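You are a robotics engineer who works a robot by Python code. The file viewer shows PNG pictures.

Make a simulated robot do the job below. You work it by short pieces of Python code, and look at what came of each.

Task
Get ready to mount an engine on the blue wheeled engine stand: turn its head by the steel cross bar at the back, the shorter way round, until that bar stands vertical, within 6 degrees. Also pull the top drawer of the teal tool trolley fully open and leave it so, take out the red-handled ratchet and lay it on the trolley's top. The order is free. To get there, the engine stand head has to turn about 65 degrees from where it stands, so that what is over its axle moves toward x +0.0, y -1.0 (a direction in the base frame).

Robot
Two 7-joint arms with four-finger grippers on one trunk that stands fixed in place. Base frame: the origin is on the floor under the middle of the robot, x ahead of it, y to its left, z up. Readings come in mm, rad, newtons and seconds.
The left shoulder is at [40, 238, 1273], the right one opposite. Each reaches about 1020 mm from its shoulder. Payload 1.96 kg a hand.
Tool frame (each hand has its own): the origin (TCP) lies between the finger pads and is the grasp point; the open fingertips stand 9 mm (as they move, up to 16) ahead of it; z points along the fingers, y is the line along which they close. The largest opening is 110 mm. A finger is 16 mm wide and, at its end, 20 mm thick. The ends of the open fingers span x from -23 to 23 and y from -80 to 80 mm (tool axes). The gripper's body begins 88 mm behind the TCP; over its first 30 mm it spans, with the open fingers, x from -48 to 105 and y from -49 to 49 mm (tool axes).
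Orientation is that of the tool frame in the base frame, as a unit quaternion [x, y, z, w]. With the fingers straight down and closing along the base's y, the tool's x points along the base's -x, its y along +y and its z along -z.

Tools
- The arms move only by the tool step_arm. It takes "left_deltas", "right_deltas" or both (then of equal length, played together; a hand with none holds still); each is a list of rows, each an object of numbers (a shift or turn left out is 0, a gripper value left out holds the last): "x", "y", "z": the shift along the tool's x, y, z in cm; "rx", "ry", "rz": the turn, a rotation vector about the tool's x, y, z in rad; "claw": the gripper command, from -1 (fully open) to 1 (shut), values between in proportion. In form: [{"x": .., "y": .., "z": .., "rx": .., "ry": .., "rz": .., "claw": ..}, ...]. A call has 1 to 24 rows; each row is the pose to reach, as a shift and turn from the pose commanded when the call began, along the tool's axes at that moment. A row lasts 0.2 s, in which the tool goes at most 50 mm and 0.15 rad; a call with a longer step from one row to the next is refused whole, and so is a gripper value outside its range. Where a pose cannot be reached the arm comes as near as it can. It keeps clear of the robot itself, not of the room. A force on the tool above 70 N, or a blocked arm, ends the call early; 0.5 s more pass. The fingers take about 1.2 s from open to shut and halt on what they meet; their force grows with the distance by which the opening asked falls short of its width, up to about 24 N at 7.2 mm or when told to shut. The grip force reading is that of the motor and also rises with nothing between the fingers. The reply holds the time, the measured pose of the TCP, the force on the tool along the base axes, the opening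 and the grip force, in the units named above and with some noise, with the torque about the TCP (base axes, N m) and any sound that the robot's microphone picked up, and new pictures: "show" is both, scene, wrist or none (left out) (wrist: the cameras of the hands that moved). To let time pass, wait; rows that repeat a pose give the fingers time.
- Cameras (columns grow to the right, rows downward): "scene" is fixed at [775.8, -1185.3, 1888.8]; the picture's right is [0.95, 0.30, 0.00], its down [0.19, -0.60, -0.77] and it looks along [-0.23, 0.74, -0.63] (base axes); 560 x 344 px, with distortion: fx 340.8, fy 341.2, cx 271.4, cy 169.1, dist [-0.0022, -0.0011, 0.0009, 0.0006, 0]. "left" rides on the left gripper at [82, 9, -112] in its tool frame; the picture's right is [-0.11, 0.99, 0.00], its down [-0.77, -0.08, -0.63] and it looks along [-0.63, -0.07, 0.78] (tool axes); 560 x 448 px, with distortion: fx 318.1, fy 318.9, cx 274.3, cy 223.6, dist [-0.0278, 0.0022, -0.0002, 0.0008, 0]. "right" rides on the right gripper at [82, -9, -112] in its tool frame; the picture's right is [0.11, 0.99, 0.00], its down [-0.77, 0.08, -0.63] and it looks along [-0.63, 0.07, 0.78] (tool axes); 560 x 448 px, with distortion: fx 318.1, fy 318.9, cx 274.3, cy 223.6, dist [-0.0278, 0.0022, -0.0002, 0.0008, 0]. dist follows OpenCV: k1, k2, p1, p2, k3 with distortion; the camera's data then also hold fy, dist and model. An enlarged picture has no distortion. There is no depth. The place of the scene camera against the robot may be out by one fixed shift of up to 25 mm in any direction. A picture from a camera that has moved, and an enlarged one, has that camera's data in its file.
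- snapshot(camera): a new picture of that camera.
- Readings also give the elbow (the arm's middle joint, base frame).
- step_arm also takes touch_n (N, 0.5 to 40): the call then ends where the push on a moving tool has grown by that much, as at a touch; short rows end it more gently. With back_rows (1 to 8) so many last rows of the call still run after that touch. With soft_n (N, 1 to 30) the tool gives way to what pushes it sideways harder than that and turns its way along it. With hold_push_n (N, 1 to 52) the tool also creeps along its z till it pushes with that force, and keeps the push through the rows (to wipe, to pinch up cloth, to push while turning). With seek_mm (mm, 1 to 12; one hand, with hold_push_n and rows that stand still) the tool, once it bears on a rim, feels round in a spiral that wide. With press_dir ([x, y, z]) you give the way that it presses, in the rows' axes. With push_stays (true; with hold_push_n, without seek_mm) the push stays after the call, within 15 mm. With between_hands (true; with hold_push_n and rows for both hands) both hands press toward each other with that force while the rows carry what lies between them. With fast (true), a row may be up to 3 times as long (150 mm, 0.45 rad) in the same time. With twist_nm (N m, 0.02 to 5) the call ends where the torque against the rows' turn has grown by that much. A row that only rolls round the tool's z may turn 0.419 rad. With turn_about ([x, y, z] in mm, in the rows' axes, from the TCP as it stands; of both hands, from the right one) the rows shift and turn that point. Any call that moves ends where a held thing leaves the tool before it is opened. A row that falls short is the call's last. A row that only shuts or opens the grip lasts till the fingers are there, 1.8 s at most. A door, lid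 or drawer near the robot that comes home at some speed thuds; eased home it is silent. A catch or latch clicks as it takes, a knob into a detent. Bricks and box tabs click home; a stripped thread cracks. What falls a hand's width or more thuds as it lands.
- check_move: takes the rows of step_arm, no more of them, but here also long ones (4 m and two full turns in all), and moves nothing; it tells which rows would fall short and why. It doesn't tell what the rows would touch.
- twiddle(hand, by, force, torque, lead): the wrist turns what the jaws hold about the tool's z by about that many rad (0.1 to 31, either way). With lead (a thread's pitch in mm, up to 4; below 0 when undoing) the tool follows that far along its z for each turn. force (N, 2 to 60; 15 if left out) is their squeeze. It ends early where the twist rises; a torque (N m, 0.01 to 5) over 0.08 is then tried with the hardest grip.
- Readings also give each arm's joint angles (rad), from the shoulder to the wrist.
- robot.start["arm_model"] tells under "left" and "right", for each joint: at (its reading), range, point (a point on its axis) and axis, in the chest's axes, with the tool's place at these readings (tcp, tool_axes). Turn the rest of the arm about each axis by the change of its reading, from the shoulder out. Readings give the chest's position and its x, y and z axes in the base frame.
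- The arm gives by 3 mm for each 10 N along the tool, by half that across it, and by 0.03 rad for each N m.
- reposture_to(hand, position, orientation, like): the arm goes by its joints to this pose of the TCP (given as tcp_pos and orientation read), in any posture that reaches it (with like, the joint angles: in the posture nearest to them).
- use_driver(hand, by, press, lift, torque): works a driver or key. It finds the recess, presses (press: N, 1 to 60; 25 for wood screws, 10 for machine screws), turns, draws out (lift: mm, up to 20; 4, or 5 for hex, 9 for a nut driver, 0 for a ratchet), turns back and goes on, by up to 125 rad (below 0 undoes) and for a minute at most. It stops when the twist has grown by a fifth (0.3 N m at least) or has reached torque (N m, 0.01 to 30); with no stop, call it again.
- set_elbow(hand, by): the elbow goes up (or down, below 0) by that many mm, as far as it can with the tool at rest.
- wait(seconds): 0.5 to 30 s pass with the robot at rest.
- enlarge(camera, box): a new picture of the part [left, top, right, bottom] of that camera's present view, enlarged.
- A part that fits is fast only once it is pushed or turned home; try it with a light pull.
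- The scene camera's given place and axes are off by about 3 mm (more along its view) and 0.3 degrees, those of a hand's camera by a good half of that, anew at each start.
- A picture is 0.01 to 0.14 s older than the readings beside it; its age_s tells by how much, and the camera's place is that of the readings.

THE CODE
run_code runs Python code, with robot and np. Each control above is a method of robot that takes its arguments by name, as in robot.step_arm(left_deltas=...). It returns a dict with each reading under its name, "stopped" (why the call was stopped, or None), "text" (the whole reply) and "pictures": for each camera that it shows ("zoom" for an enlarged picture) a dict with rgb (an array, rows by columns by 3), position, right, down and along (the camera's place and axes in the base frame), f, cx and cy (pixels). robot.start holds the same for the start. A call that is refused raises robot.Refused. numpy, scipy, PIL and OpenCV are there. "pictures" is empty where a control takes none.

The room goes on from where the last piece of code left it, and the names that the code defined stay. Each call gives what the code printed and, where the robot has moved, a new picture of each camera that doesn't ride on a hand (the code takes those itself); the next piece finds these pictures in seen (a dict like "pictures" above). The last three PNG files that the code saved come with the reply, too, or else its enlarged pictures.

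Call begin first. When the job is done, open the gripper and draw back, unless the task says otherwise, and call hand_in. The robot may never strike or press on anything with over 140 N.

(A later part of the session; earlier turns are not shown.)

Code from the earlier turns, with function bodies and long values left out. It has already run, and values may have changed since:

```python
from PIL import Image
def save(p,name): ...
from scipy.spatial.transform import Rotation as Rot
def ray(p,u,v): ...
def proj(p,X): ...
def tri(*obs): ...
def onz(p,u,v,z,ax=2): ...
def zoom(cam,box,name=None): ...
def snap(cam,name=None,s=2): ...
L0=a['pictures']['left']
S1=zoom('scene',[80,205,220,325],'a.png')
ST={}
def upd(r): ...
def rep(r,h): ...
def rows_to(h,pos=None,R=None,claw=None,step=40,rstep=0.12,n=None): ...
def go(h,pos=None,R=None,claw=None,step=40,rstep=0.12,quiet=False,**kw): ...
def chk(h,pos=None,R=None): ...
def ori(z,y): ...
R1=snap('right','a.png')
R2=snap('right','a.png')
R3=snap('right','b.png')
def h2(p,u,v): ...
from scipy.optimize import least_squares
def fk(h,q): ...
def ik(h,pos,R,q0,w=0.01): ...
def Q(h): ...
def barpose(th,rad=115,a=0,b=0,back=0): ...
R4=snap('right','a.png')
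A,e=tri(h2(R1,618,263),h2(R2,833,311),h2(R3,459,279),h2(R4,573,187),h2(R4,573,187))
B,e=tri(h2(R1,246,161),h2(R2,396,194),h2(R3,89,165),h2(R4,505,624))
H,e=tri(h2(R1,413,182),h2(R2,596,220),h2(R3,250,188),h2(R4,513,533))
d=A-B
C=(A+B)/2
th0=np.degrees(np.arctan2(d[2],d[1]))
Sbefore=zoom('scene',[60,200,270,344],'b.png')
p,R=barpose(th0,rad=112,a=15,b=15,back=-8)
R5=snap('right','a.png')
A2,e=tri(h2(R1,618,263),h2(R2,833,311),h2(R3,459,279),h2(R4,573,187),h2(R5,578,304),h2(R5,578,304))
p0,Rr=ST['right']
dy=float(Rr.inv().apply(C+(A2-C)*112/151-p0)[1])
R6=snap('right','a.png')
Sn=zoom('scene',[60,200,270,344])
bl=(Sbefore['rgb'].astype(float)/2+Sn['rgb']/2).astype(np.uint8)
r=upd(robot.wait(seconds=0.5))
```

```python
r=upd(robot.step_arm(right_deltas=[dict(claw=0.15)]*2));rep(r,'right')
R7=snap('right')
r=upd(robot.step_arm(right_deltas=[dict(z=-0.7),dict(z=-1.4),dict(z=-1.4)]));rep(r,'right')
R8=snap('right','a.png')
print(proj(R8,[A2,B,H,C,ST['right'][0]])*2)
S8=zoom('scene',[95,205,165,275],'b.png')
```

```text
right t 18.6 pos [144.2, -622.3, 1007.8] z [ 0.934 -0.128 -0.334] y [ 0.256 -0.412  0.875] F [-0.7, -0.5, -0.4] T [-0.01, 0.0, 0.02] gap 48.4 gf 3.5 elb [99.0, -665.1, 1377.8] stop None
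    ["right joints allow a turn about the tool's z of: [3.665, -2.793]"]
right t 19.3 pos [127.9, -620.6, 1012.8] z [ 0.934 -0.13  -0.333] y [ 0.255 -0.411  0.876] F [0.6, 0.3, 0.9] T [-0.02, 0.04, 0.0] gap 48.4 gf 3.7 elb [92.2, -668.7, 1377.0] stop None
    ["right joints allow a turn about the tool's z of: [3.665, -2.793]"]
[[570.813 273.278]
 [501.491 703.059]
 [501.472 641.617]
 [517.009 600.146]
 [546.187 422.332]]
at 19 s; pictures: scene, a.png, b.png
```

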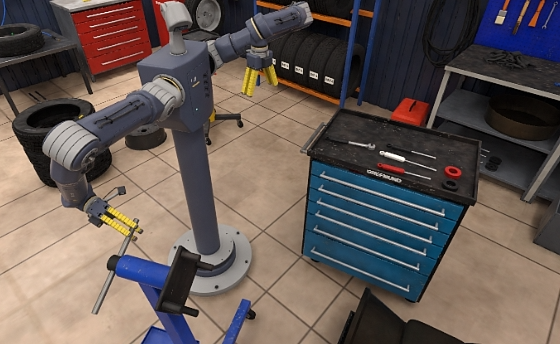

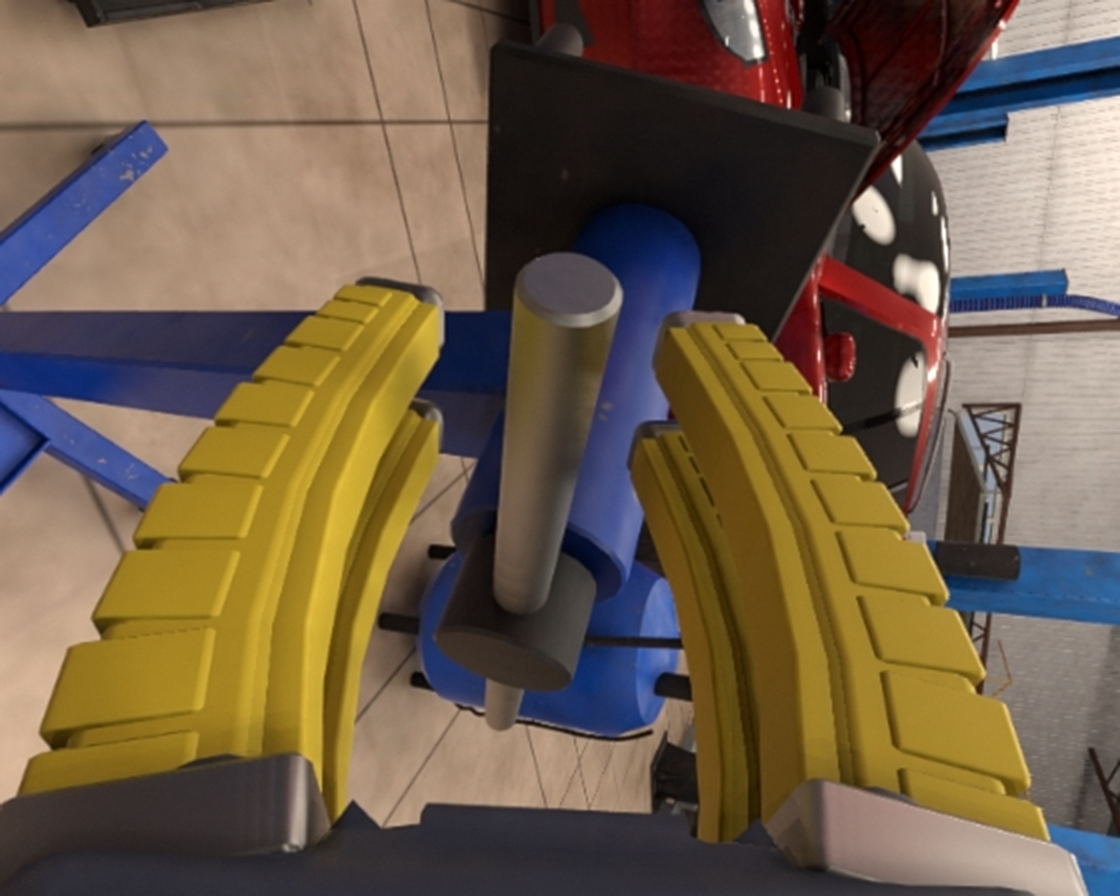

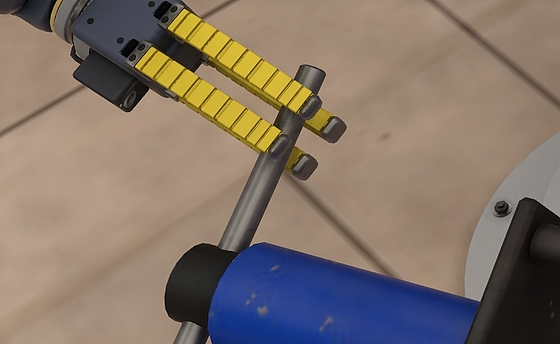

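```python
def f(s):
    sh=np.array([s[0],s[1],0]);
    return np.r_[proj(R8,A2+sh)[0]-h2(R8,569,285)[1:],proj(R8,H+sh)[0]-h2(R8,503,653)[1:],proj(R8,B+sh)[0]-h2(R8,502,714)[1:]]
s=least_squares(f,[0,0]);print(s.x,s.fun)
sh=np.r_[s.x,0];A3=A2+sh;C3=C+sh
p0,Rr=ST['right']
At=Rr.inv().apply(A3-p0);Ct=Rr.inv().apply(C3-p0)
for x in(15,0,-15):
    print(At+(Ct-At)*(x-At[0])/(Ct[0]-At[0]))
```

```text
[-2.985 -0.658] [-0.567  1.213 -1.55  -1.048 -0.651 -2.369]
[15.    -0.206 -4.559]
[ 0.    -0.221 -0.309]
[-15.     -0.237   3.942]
at 19 s; pictures: none, as the robot has not moved
```

```python
r=upd(robot.step_arm(right_deltas=[dict(claw=1)]*3));rep(r,'right')
R9=snap('right','a.png')
S9=zoom('scene',[95,205,165,275],'b.png')
```

```text
right t 20.7 pos [126.4, -619.7, 1013.8] z [ 0.932 -0.13  -0.338] y [ 0.26  -0.41   0.874] F [-2.6, -1.8, 1.0] T [-0.02, 0.03, -0.02] gap 16.1 gf 23.8 elb [92.2, -668.7, 1377.0] stop None
    ["right joints allow a turn about the tool's z of: [3.665, -2.793]"]
at 21 s; pictures: scene, a.png, b.png
```

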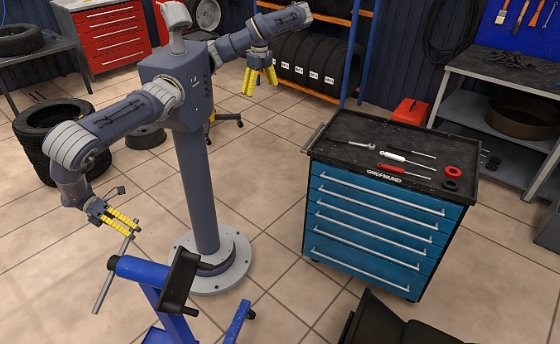

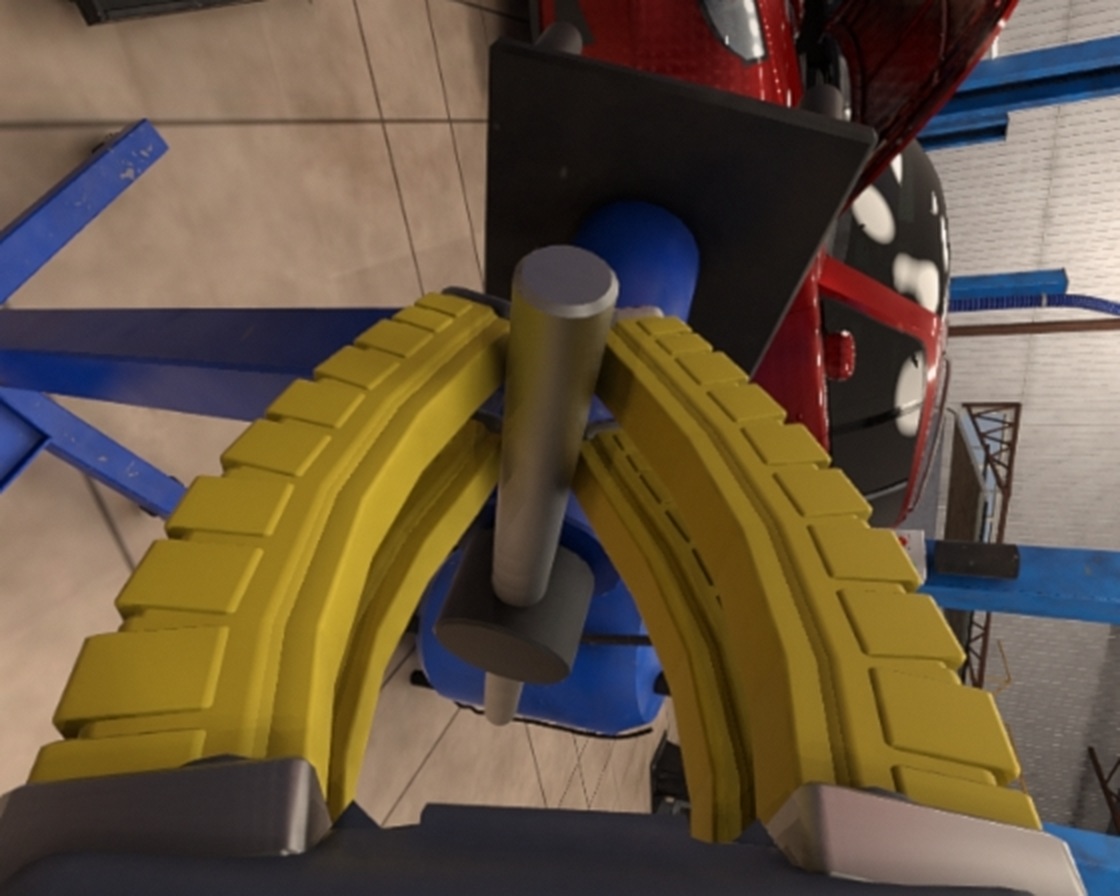

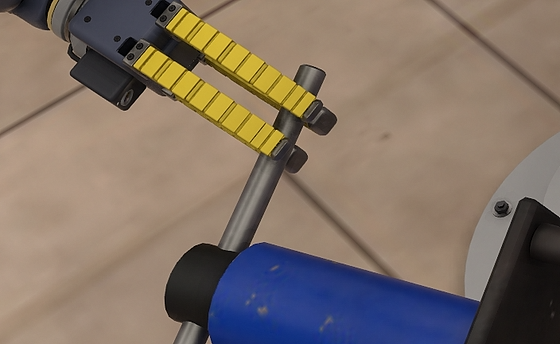

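```python
def arc(h,Cc,deg,n,axis=np.array([1.,0,0]),**kw):
    p0,R0_=ST[h];rows=[]
    for i in range(1,n+1):
        Ri=Rot.from_rotvec(axis*np.radians(deg)*i/n)
        d=R0_.inv().apply(Cc+Ri.apply(p0-Cc)-p0);rv=R0_.inv().apply(Ri.as_rotvec())
        rows.append({k:float(v) for k,v in zip(('x','y','z','rx','ry','rz'),np.r_[d/10,rv])})
    r=upd(robot.step_arm(**{h+'_deltas':rows},**kw));rep(r,h)
    p=ST[h][0]-Cc;print('   angle',np.degrees(np.arctan2(p[2],p[1])),'rad',np.hypot(p[1],p[2]))
    return r
p=ST['right'][0]-C3;print(np.degrees(np.arctan2(p[2],p[1])),np.hypot(p[1],p[2]))
arc('right',C3,10,8,touch_n=30)
Sn=zoom('scene',[60,200,270,344])
bl=(Sbefore['rgb'].astype(float)/2+Sn['rgb']/2).astype(np.uint8)
Image.fromarray(bl).resize((1120,688),Image.LANCZOS).save('a.png')
R9=snap('right','b.png')
```

```text
25.721341617125894 113.29941978191128
right t 22.7 pos [125.6, -628.4, 1028.0] z [ 0.93  -0.068 -0.36 ] y [ 0.262 -0.565  0.782] F [-2.2, 7.4, -9.4] T [0.21, 0.06, 0.03] gap 15.5 gf 23.2 elb [98.1, -660.4, 1396.8] stop None
    ["right joints allow a turn about the tool's z of: [3.491, -2.967]"]
   angle 34.16430084173904 rad 112.84715841754195
at 23 s; pictures: scene, a.png, b.png
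```

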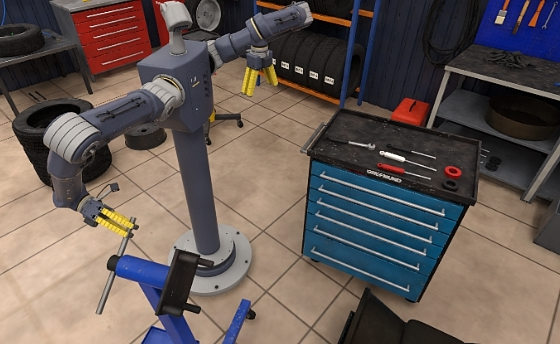

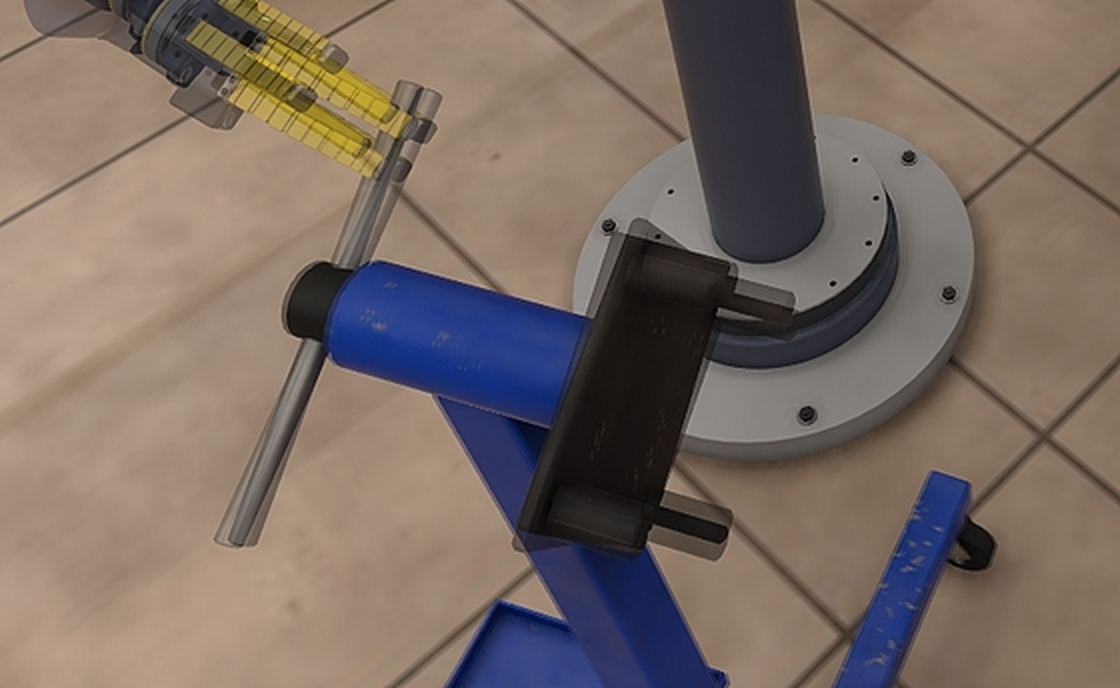

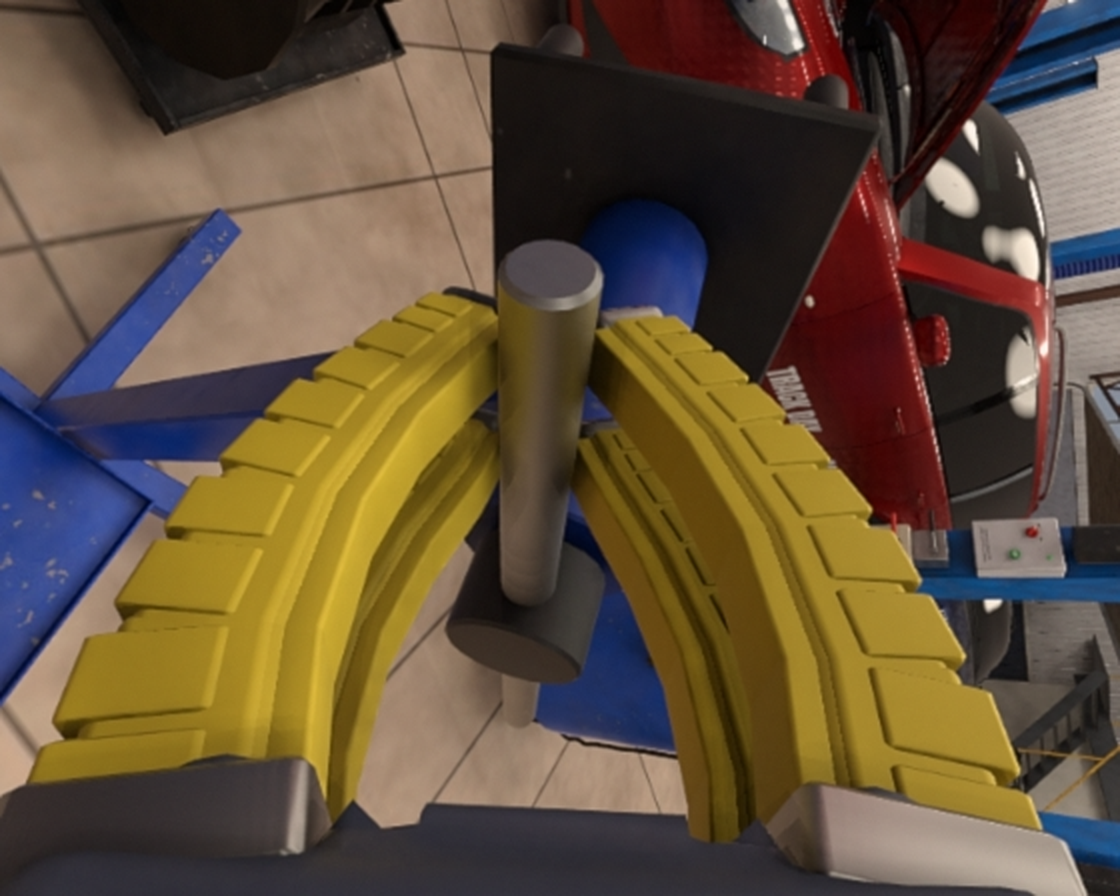

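```python
arc('right',C3,12,8,touch_n=20)
arc('right',C3,12,8,touch_n=20)
Sn=zoom('scene',[60,200,270,344])
bl=(Sbefore['rgb'].astype(float)/2+Sn['rgb']/2).astype(np.uint8)
Image.fromarray(bl).resize((1120,688),Image.LANCZOS).save('a.png')
R9=snap('right','b.png')
```

```text
right t 24.7 pos [125.8, -642.6, 1045.9] z [ 0.93   0.008 -0.368] y [ 0.262 -0.715  0.648] F [-2.3, 10.1, -8.5] T [0.18, 0.04, 0.02] gap 15.1 gf 23.6 elb [105.6, -652.8, 1418.5] stop None
    ["right joints allow a turn about the tool's z of: [3.142, -3.316]"]
   angle 45.74922056586835 rad 113.46112381649641
right t 26.7 pos [124.9, -661.4, 1060.2] z [ 0.929  0.09  -0.359] y [ 0.27  -0.829  0.49 ] F [-3.2, 8.2, -11.6] T [0.2, 0.06, 0.06] gap 15.1 gf 23.8 elb [109.7, -651.9, 1427.4] stop None
    ["right joints allow a turn about the tool's z of: [2.793, -3.665]"]
   angle 57.719065444957145 rad 113.04337654512074
at 27 s; pictures: scene, a.png, b.png
```

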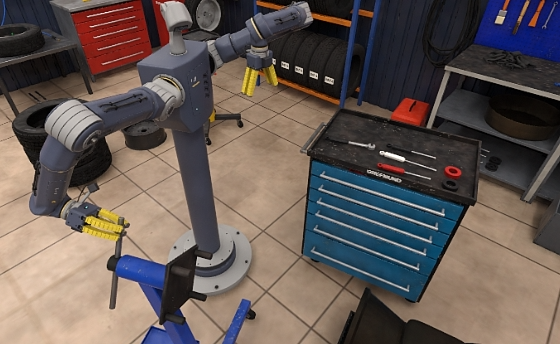

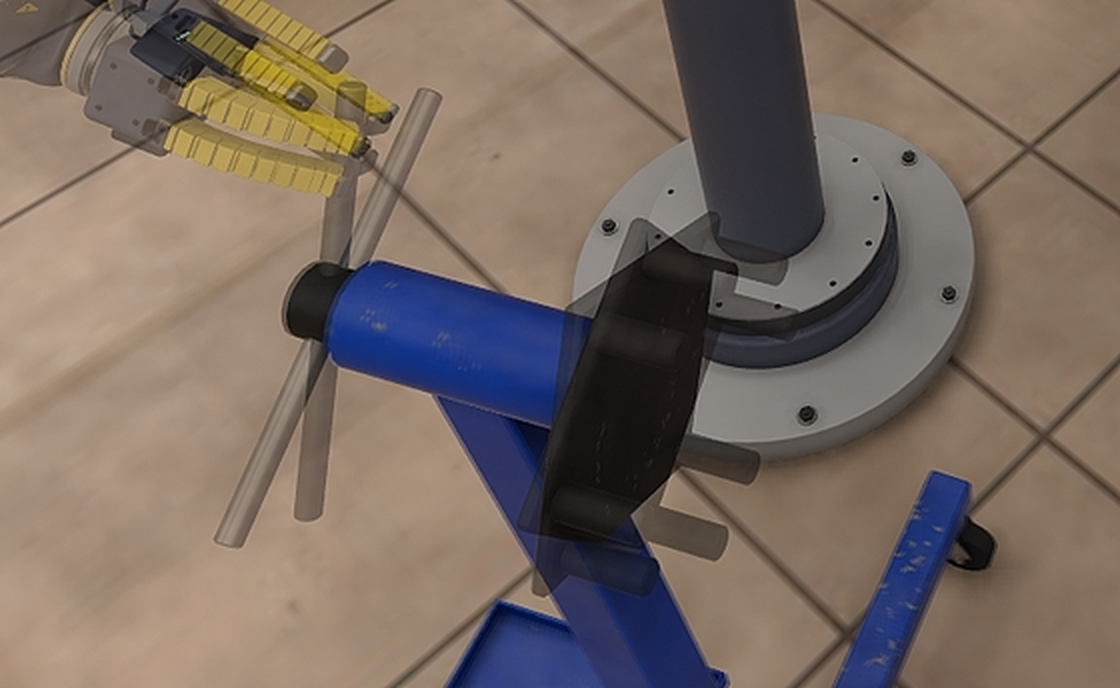

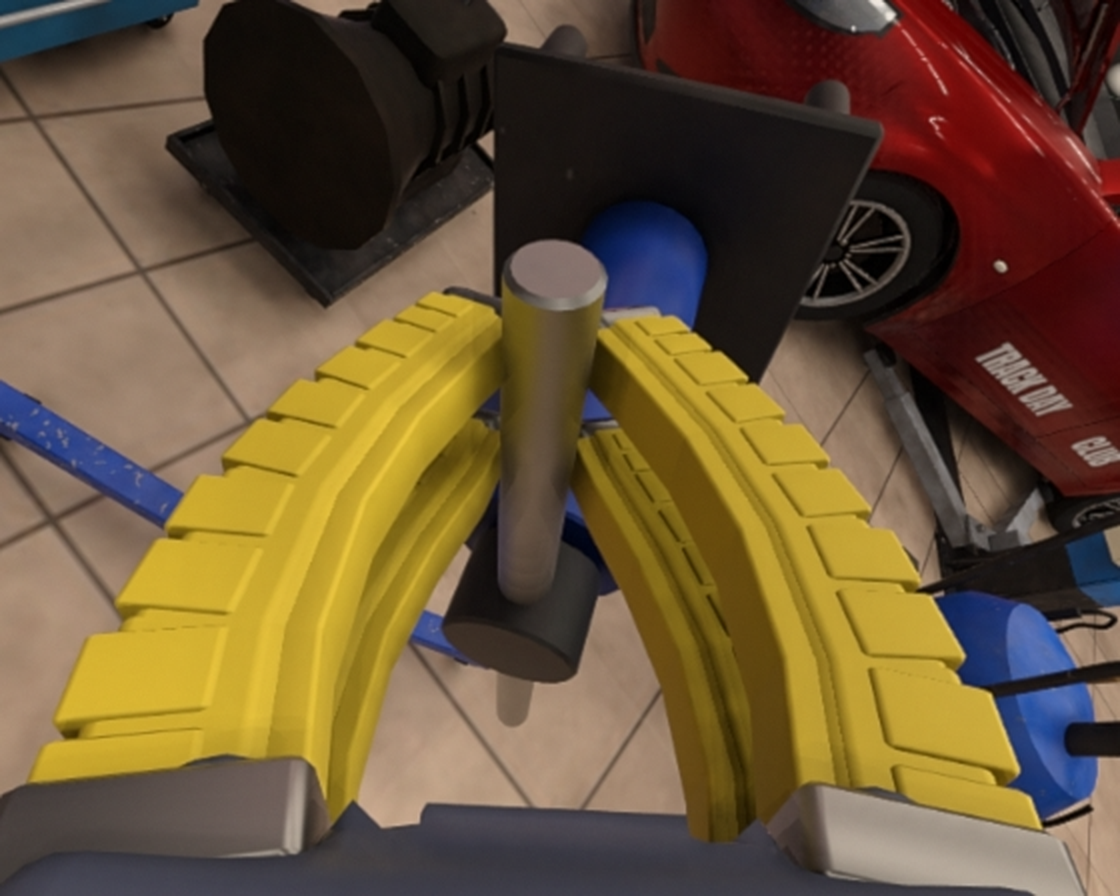

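```python
arc('right',C3,12,8,touch_n=20)
arc('right',C3,12,8,touch_n=20)
Sn=zoom('scene',[60,200,270,344])
bl=(Sbefore['rgb'].astype(float)/2+Sn['rgb']/2).astype(np.uint8)
Image.fromarray(bl).resize((1120,688),Image.LANCZOS).save('a.png')
R9=snap('right','b.png')
```

```text
right t 28.7 pos [126.2, -681.6, 1071.1] z [ 0.929  0.161 -0.333] y [ 0.268 -0.913  0.306] F [-2.2, 6.9, -12.8] T [0.13, 0.04, 0.06] gap 15.1 gf 23.9 elb [100.8, -650.4, 1429.5] stop None
    ["right joints allow a turn about the tool's z of: [2.443, -3.84]"]
   angle 69.32777567692445 rad 113.79821281925352
right t 30.8 pos [126.4, -703.7, 1077.0] z [ 0.93   0.229 -0.287] y [ 0.269 -0.957  0.109] F [-2.0, 10.7, -9.2] T [0.17, 0.04, 0.06] gap 15.1 gf 24.3 elb [85.1, -654.5, 1420.8] stop None
    ["right joints allow a turn about the tool's z of: [2.094, -4.189]"]
   angle 80.86310629701175 rad 113.81546421333363
at 31 s; pictures: scene, a.png, b.png
```

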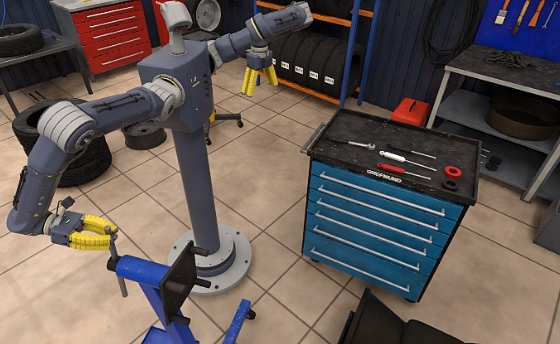

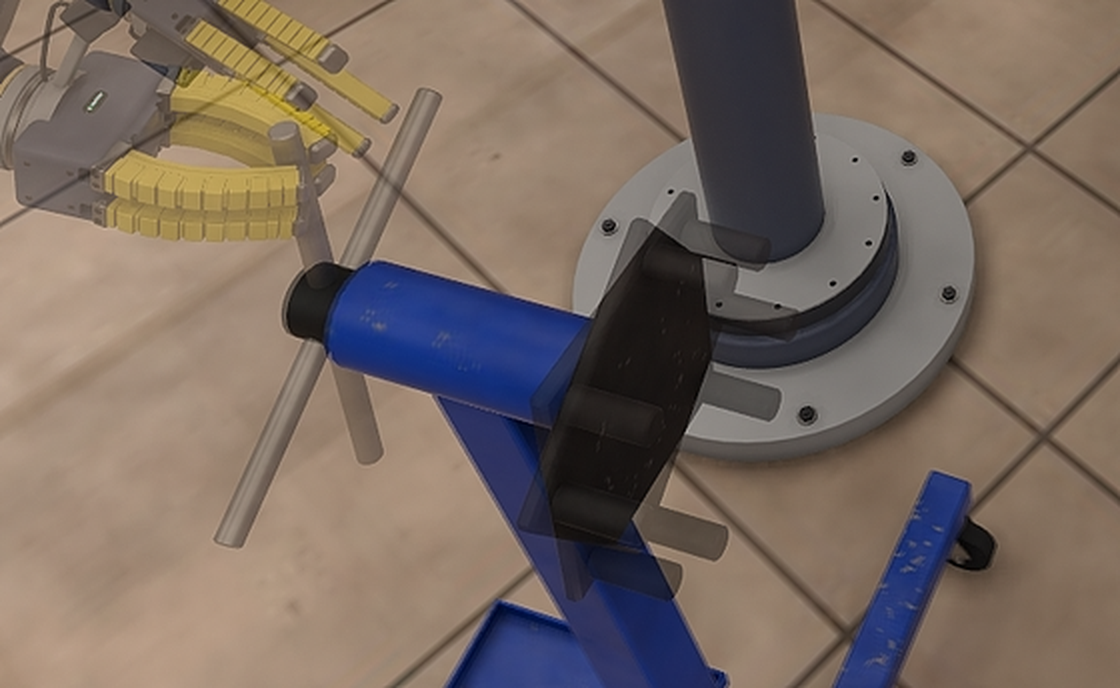

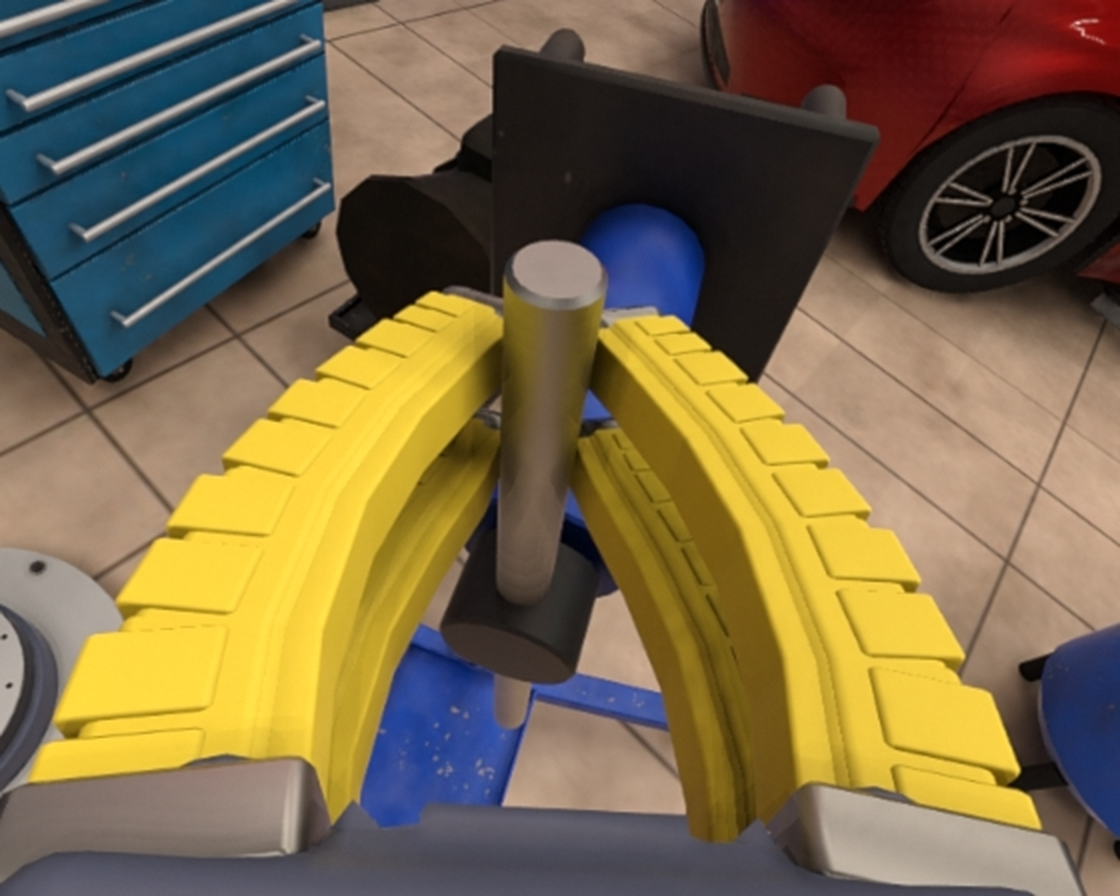

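```python
def fitbar(p,uvA,uvB,uvH,Cg):
    def f(s):
        th=s[0];c=np.array([s[1],s[2],Cg[2]]);r=np.array([0,np.cos(th),np.sin(th)])
        return np.r_[proj(p,c+150*r)[0]-h2(p,*uvA)[1:],proj(p,c-150*r)[0]-h2(p,*uvB)[1:],proj(p,c-[16,0,0])[0]-h2(p,*uvH)[1:]]
    s=least_squares(f,[1.4,Cg[0],Cg[1]]);print('bar',np.degrees(s.x[0]),s.x[1:],s.fun);return np.degrees(s.x[0])
th=fitbar(R9,(555,268),(511,712),(508,648),C3)
arc('right',C3,min(13,90.3-th),8,touch_n=20)
R9=snap('right','b.png')
```

```text
bar 81.6044980497125 [ 129.351 -717.221] [-0.239  1.23   0.501 -0.747 -0.159 -1.146]
right t 32.9 pos [125.5, -720.6, 1078.2] z [ 0.929  0.271 -0.254] y [ 0.271 -0.962 -0.037] F [-1.0, 10.8, -11.6] T [0.05, 0.08, 0.06] gap 15.0 gf 23.5 elb [85.3, -657.0, 1408.9] stop None
    ["right joints allow a turn about the tool's z of: [1.92, -4.363]"]
   angle 89.40815395840018 rad 113.57740586236103
at 33 s; pictures: scene, b.png
```

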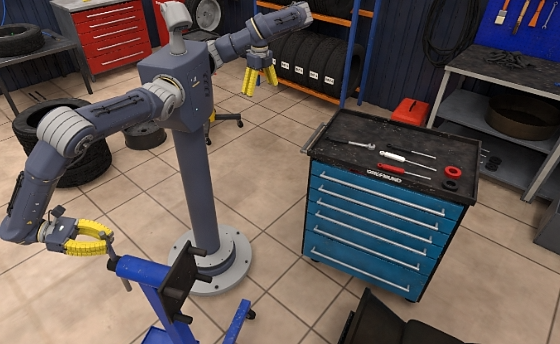

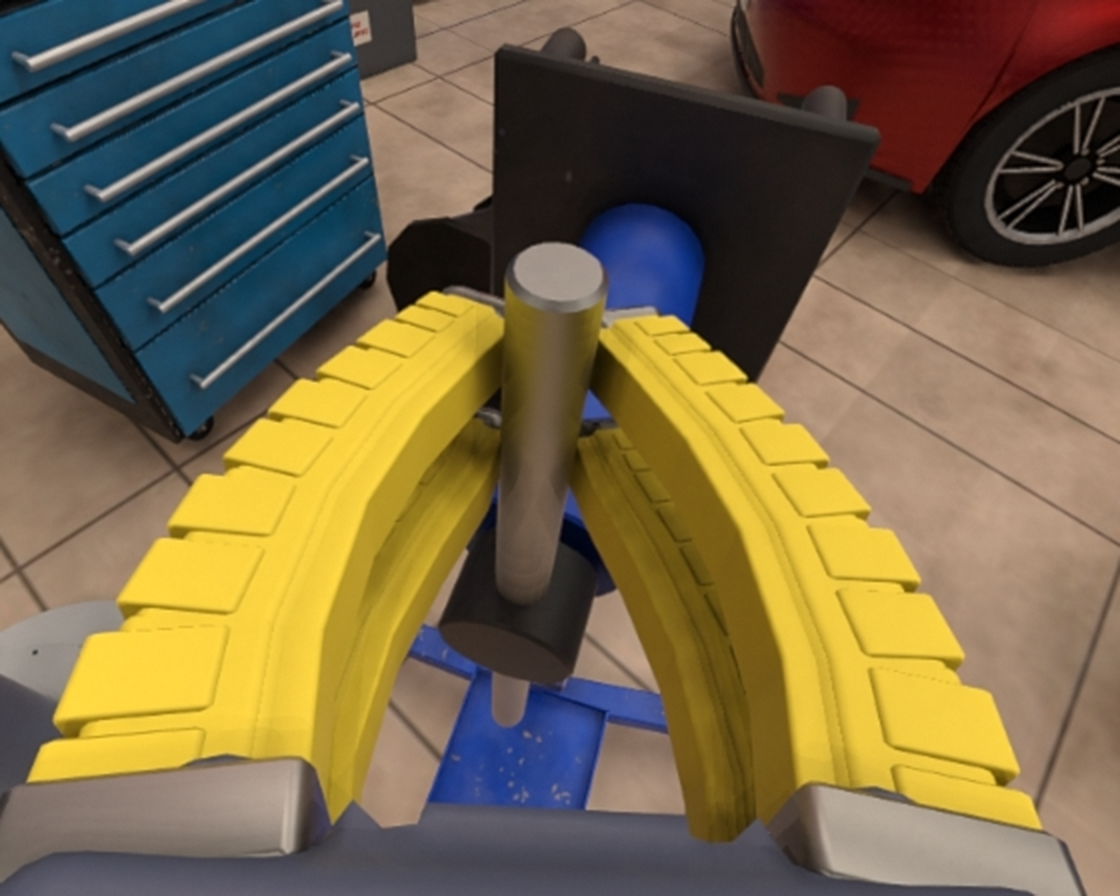

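```python
th=fitbar(R9,(556,270),(508,711),(506,648),C3)
r=upd(robot.step_arm(right_deltas=[dict(claw=0.5),dict(claw=-0.2),dict(claw=-1)]));rep(r,'right')
p0,Rr=ST['right']
go('right',p0+Rr.apply([0,0,-50])+[0,0,10],step=20)
Ra=snap('right','a.png')
Sn=zoom('scene',[60,200,270,344],'b.png')
```

```text
bar 90.60930513239016 [ 130.224 -716.013] [-0.569  2.698  1.073 -1.819  0.235 -2.24 ]
right t 35.5 pos [126.2, -721.2, 1077.5] z [ 0.93   0.268 -0.251] y [ 0.268 -0.963 -0.036] F [-1.0, -0.4, 0.4] T [-0.02, -0.02, 0.02] gap 110.0 gf 0.0 elb [85.3, -657.0, 1408.9] stop None
    ["right joints allow a turn about the tool's z of: [1.92, -4.363]"]
right t 36.6 pos [80.6, -737.2, 1102.8] z [ 0.933  0.258 -0.251] y [ 0.259 -0.965 -0.028] F [0.4, -0.8, 0.0] T [-0.02, 0.01, 0.04] gap 110.0 gf 0.1 elb [49.6, -654.9, 1416.8] stop None
    ["right joints allow a turn about the tool's z of: [1.745, -4.363]"]
at 37 s; pictures: scene, a.png, b.png
```

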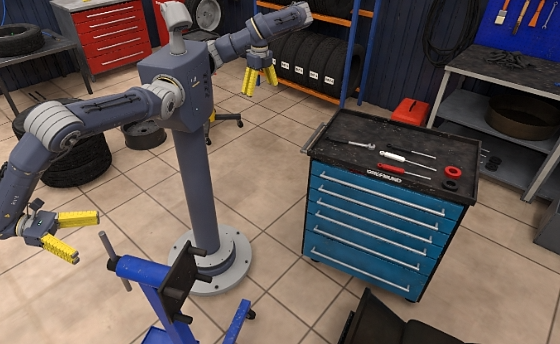

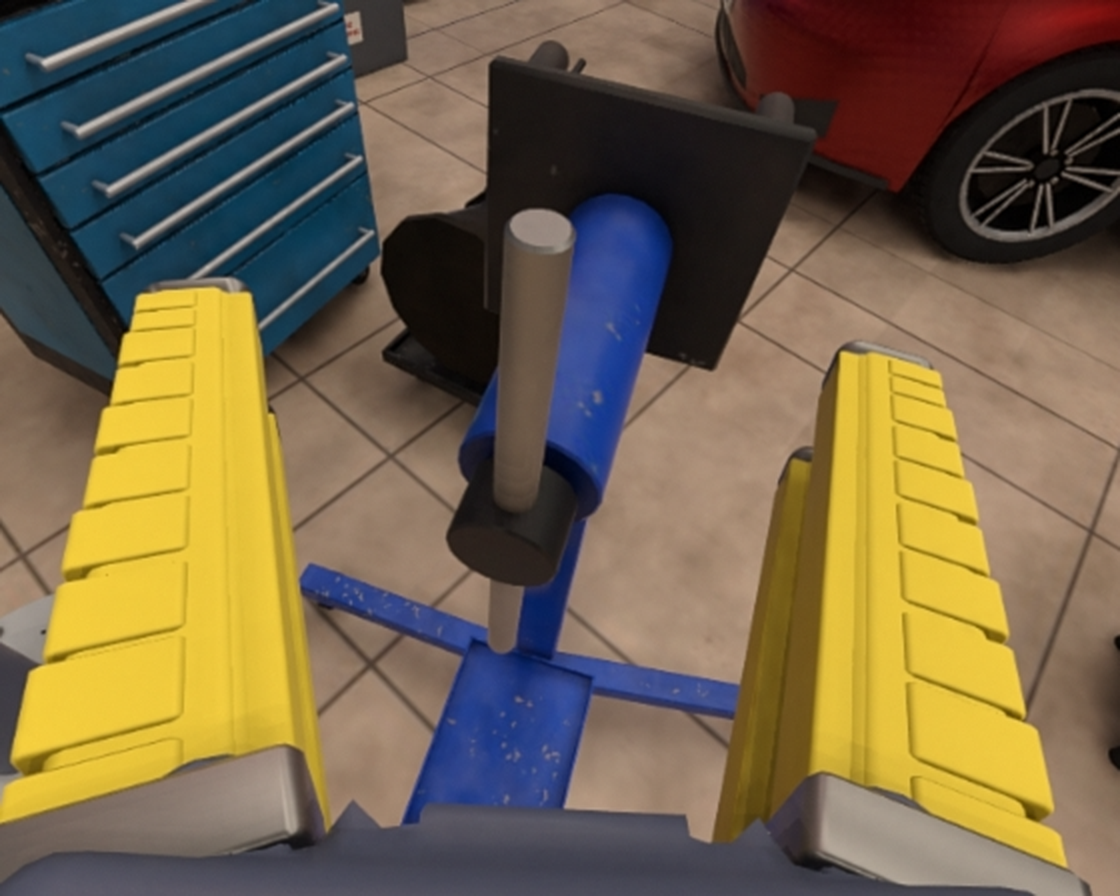

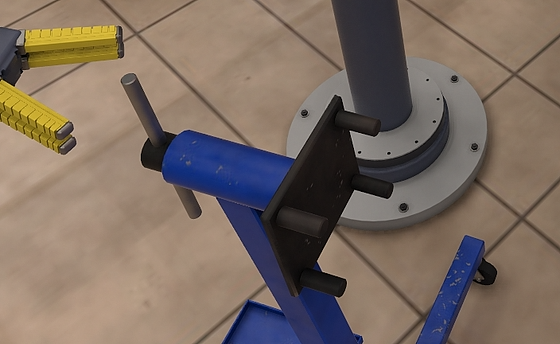

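```python
fitbar(Ra,(541,230),(502,641),(502,551),C3)
# scene camera shift
def shifted(p,s):
    q=dict(p);q['position']=np.array(p['position'])+s;return q
def f(s): 
    q=shifted(S1,s);return np.r_[proj(q,A)[0]-[244.5,42],proj(q,B)[0]-[124.5,311],s*0.02]
SS=least_squares(f,[0,0,0.]).x;print('scene shift',SS)
q=shifted(Sn,SS);a1=onz(q,128.5,78.5,C3[0],0);b1=onz(q,195.5,214,C3[0],0);d=a1-b1;print(a1,b1,np.degrees(np.arctan2(d[2],d[1])))
go('right',ST['right'][0]+[0,0,170])
# trolley
S2=zoom('scene',[295,100,490,220]);q=shifted(S2,SS)
print(tri((q,78,218),h2(Ra,36,64)))
print(tri((q,219,132),(L0,543,198)))
print(tri((q,94,110),(L0,533,93)))
print(tri((q,250,152),(L0,526,226)))
print(tri((q,78,218),(L0,396,146)))
```

```text
bar 90.9784261169222 [ 131.111 -716.948] [-0.139  0.434  0.44  -1.526 -0.105  0.641]
scene shift [ 19.391 -12.306   1.377]
[ 129.118 -723.386 1118.293] [ 129.118 -721.032  813.885] 90.44303245726569
right t 37.9 pos [83.0, -739.0, 1216.9] z [ 0.932  0.258 -0.254] y [ 0.259 -0.965 -0.028] F [0.7, 0.9, -0.3] T [0.02, -0.03, -0.02] gap 110.0 gf 0.0 elb [62.3, -622.2, 1497.9] stop None
    ['right hand out of reach, approached as far as the arm can: row 4 (row 4: joint 1, 6 at its end (1 is at the shoulder); short by 23.0 mm and 0.0 rad)', "right joints allow a turn about the tool's z of: [1.396, -4.538]"]
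(array([651.647, 100.231, 807.048]), [8.0, 8.0])
(array([856.396, 275.655, 897.129]), [5.5, 5.5])
(array([635.732, 286.727, 893.869]), [3.8, 3.8])
(array([912.773, 237.777, 894.993]), [3.4, 3.4])
(array([654.087,  87.981, 806.328]), [1.2, 1.2])
at 38 s; pictures: scene, 069_zoom.png
```

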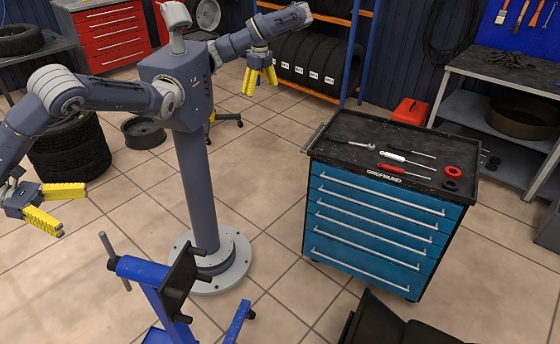

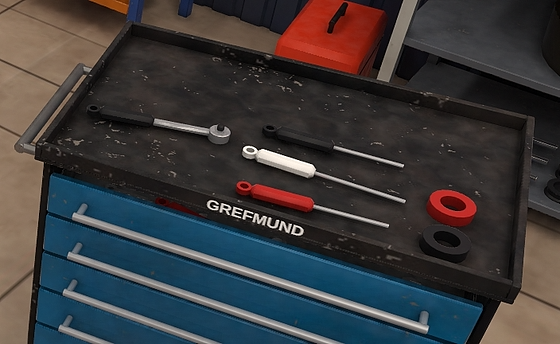

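```python
# refresh commanded pose, then check a joint-space path
r=upd(robot.wait(seconds=0.5));rep(r,'right');print(Q('right'))
Rd=ori([0,0,-1],[0,1,0])
qg,e=ik('right',np.array([300,-560,1300.]),Rd,np.array(robot.start['right_joint angles']));print(qg,e)
q0=Q('right')
for f_ in np.linspace(0,1,9):
    p,R,pts=fk('right',q0+(qg-q0)*f_);print(p,R.as_matrix()[:,2],pts[5])
```

```text
right t 38.4 pos [83.0, -738.9, 1216.9] z [ 0.932  0.261 -0.254] y [ 0.262 -0.965 -0.029] F [-0.4, 0.5, -0.5] T [0.04, 0.01, -0.02] gap 110.0 gf 0.1 elb [64.2, -617.3, 1498.0] stop None
[ 2.971  0.969  1.114  1.66  -0.656 -2.829  1.6  ]
[ 1.929 -0.017  1.146  2.006 -1.294 -2.227 -1.329] 1.1285265344447626e-05
[  83.325 -739.196 1215.943] [ 0.933  0.257 -0.252] [-129.321 -797.721 1273.346]
[  92.797 -732.326 1259.669] [ 0.886  0.236 -0.4  ] [-109.01  -786.066 1350.906]
[ 112.829 -719.819 1296.364] [ 0.814  0.212 -0.541] [ -72.626 -768.202 1419.669]
[ 140.954 -702.198 1323.826] [ 0.719  0.186 -0.669] [ -22.897 -744.578 1476.454]
[ 174.297 -680.057 1340.601] [ 0.604  0.156 -0.782] [  36.842 -715.709 1518.853]
[ 209.784 -654.05  1346.05 ] [ 0.47   0.123 -0.874] [ 102.86  -682.169 1545.337]
[ 244.367 -624.878 1340.354] [ 0.321  0.087 -0.943] [ 171.255 -644.582 1555.307]
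[ 275.234 -593.278 1324.465] [ 0.163  0.046 -0.986] [ 238.175 -603.614 1549.094]
[ 299.999 -560.001 1299.999] [ 0. -0. -1.] [ 300.042 -559.959 1527.9  ]
at 38 s; pictures: scene
```

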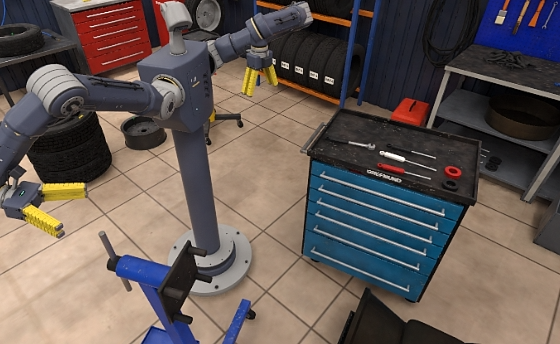

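```python
r=upd(robot.reposture_to(hand='right',position=[300,-560,1300],orientation=[0,1,0,0],like=[float(x) for x in qg]));rep(r,'right')
chk('left',[620,130,1180],Rd)
go('left',[620,130,1180],Rd)
L1=snap('left','a.png')
```

```text
right t 42.9 pos [301.4, -559.8, 1300.0] z [ 0.006 -0.002 -1.   ] y [ 0.     1.    -0.002] F [-0.5, -0.6, -0.4] T [-0.01, 0.02, -0.03] gap 110.0 gf 0.0 elb [452.0, -261.3, 1441.6] stop None
every row is in reach
left t 45.0 pos [622.2, 130.1, 1179.5] z [ 0.     0.002 -1.   ] y [0.002 1.    0.002] F [0.1, -0.1, -0.5] T [0.01, -0.01, 0.02] gap 110.0 gf 0.1 elb [428.2, 418.1, 1393.6] stop None
    ["left joints allow a turn about the tool's z of: [0.349, -6.109]"]
at 45 s; pictures: scene, a.png
```

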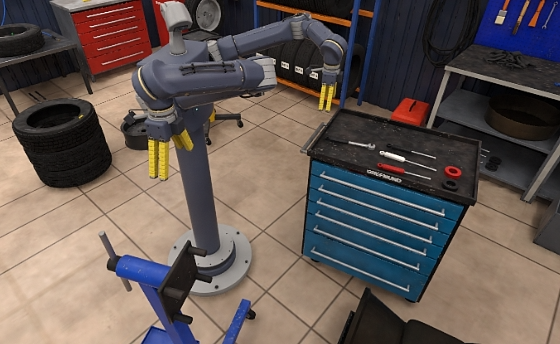

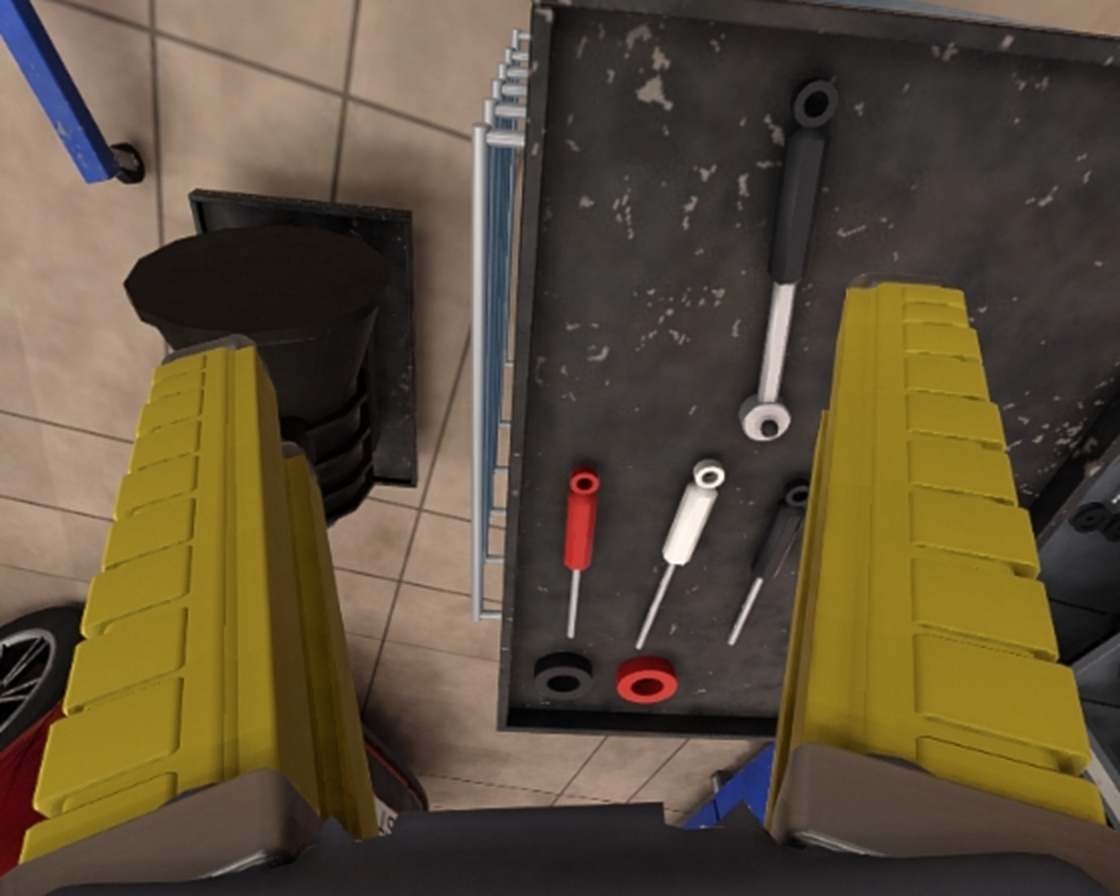

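```python
go('left',[600,-40,1120],Rd)
L2=snap('left','a.png')
```

```text
left t 46.5 pos [599.8, -39.6, 1121.0] z [ 0.002  0.004 -1.   ] y [-0.     1.     0.004] F [-0.6, -0.6, 0.1] T [0.0, -0.01, 0.02] gap 110.0 gf 0.1 elb [472.5, 280.4, 1352.8] stop None
    ["left joints allow a turn about the tool's z of: [0.524, -5.934]"]
at 47 s; pictures: scene, a.png
```

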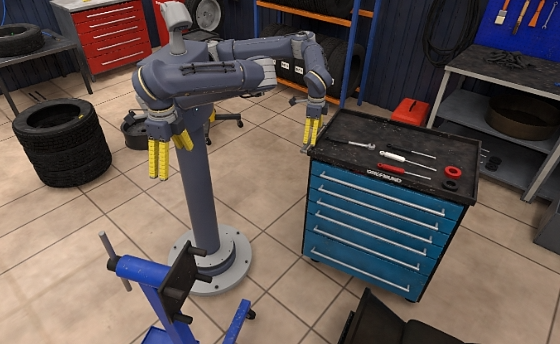

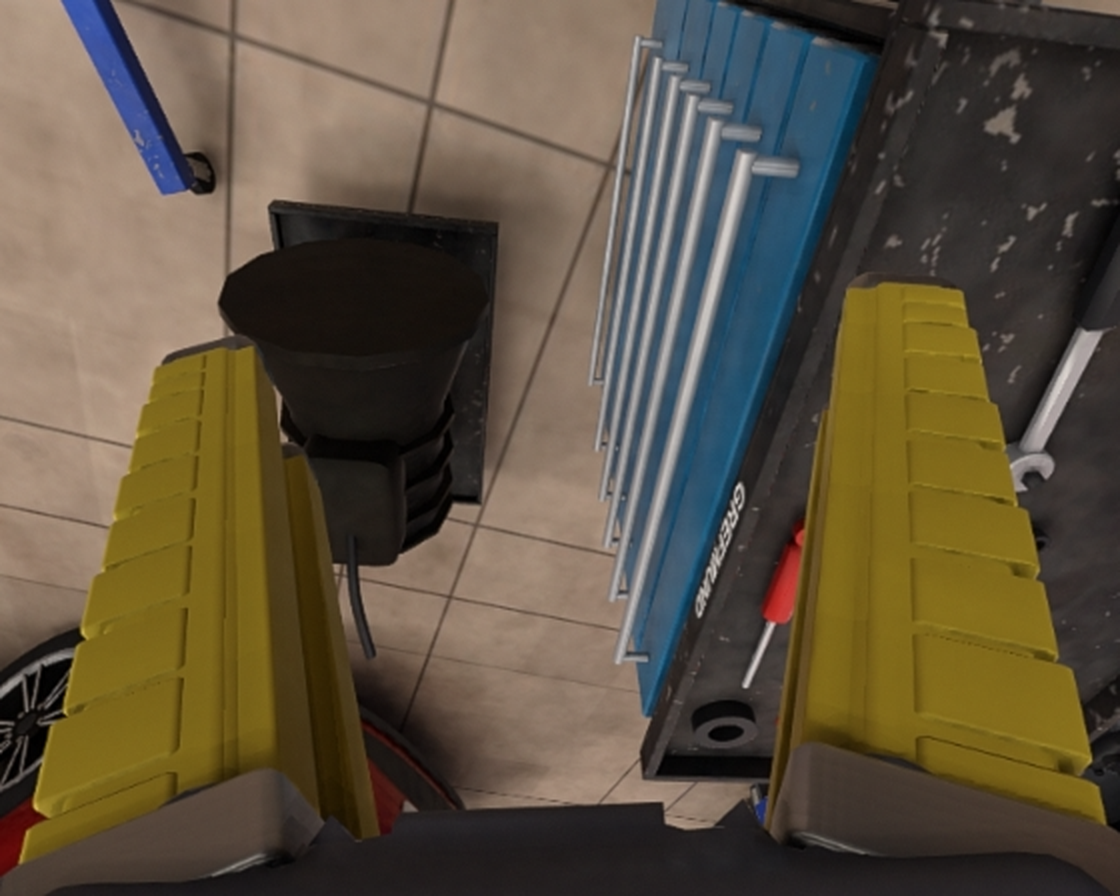

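```python
q=shifted(S2,SS)
H1,e=tri(h2(L1,480,125),h2(L2,746,152));print('handle near end',H1,e,proj(q,H1))
H2,e=tri(h2(L1,478,620),h2(L2,620,663));print('handle far end',H2,e,proj(q,H2))
print('handle far end w scene',tri(h2(L1,478,620),h2(L2,620,663),(q,428,330)))
print('handle near w scene',tri(h2(L1,480,125),h2(L2,746,152),(q,73,216)))
print('2nd handle',tri(h2(L1,489,101),h2(L2,716,121)))
print('post root',tri(h2(L2,795,169),(q,84,206)))
print('drawer top corner',tri(h2(L2,879,57),(q,52,173)))
print('drawer far top corner',tri(h2(L2,653,715),(q,484,304)))
print('tray far corner',tri(h2(L1,498,729),h2(L2,642,779),(q,520,289)))
print('tray near corner',tri(h2(L1,533,3),(q,35,143)))
print('scuff',tri(h2(L1,653,92),h2(L2,1001,122)))
print('black ring',tri(h2(L1,563,681),h2(L2,725,730)))
print('ratchet head',tri(h2(L1,766,421),(q,219,131)))
print('ratchet ring',tri(h2(L1,815,103),(q,94,110)))
print('red driver ring',tri(h2(L1,584,483),(q,244,186)))
print('tray back corners',onz(q,127,21,905),onz(q,535,116,905))
```

```text
handle near end [636.892  81.204 807.101] [0.2, 0.2] [[ 66.729 218.492]]
handle far end [1189.732  -19.106  814.125] [0.0, 0.0] [[417.958 327.559]]
handle far end w scene (array([1201.692,  -19.227,  808.596]), [3.6, 1.7, 4.7])
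handle near w scene (array([639.757,  82.342, 810.384]), [3.8, 3.8, 7.5])
2nd handle (array([637.682,  80.83 , 718.512]), [0.0, 0.0])
post root (array([655.109, 115.673, 809.357]), [5.3, 5.3])
drawer top corner (array([589.885, 139.261, 849.398]), [6.0, 6.0])
drawer far top corner (array([1271.609,   19.681,  843.796]), [6.6, 6.6])
tray far corner (array([1296.   ,   -3.686,  904.951]), [3.8, 2.5, 6.2])
tray near corner (array([562.988, 129.919, 916.741]), [0.2, 0.2])
scuff (array([615.254, 192.784, 878.919]), [0.3, 0.3])
black ring (array([1195.38 ,   85.351,  899.965]), [0.6, 0.6])
ratchet head (array([855.249, 279.367, 897.702]), [5.3, 5.3])
ratchet ring (array([632.837, 283.616, 896.527]), [6.0, 6.0])
red driver ring (array([905.691, 133.258, 897.767]), [6.0, 6.0])
tray back corners [647.274 616.902 905.   ] [1390.951  489.358  905.   ]
at 47 s; pictures: none, as the robot has not moved
```

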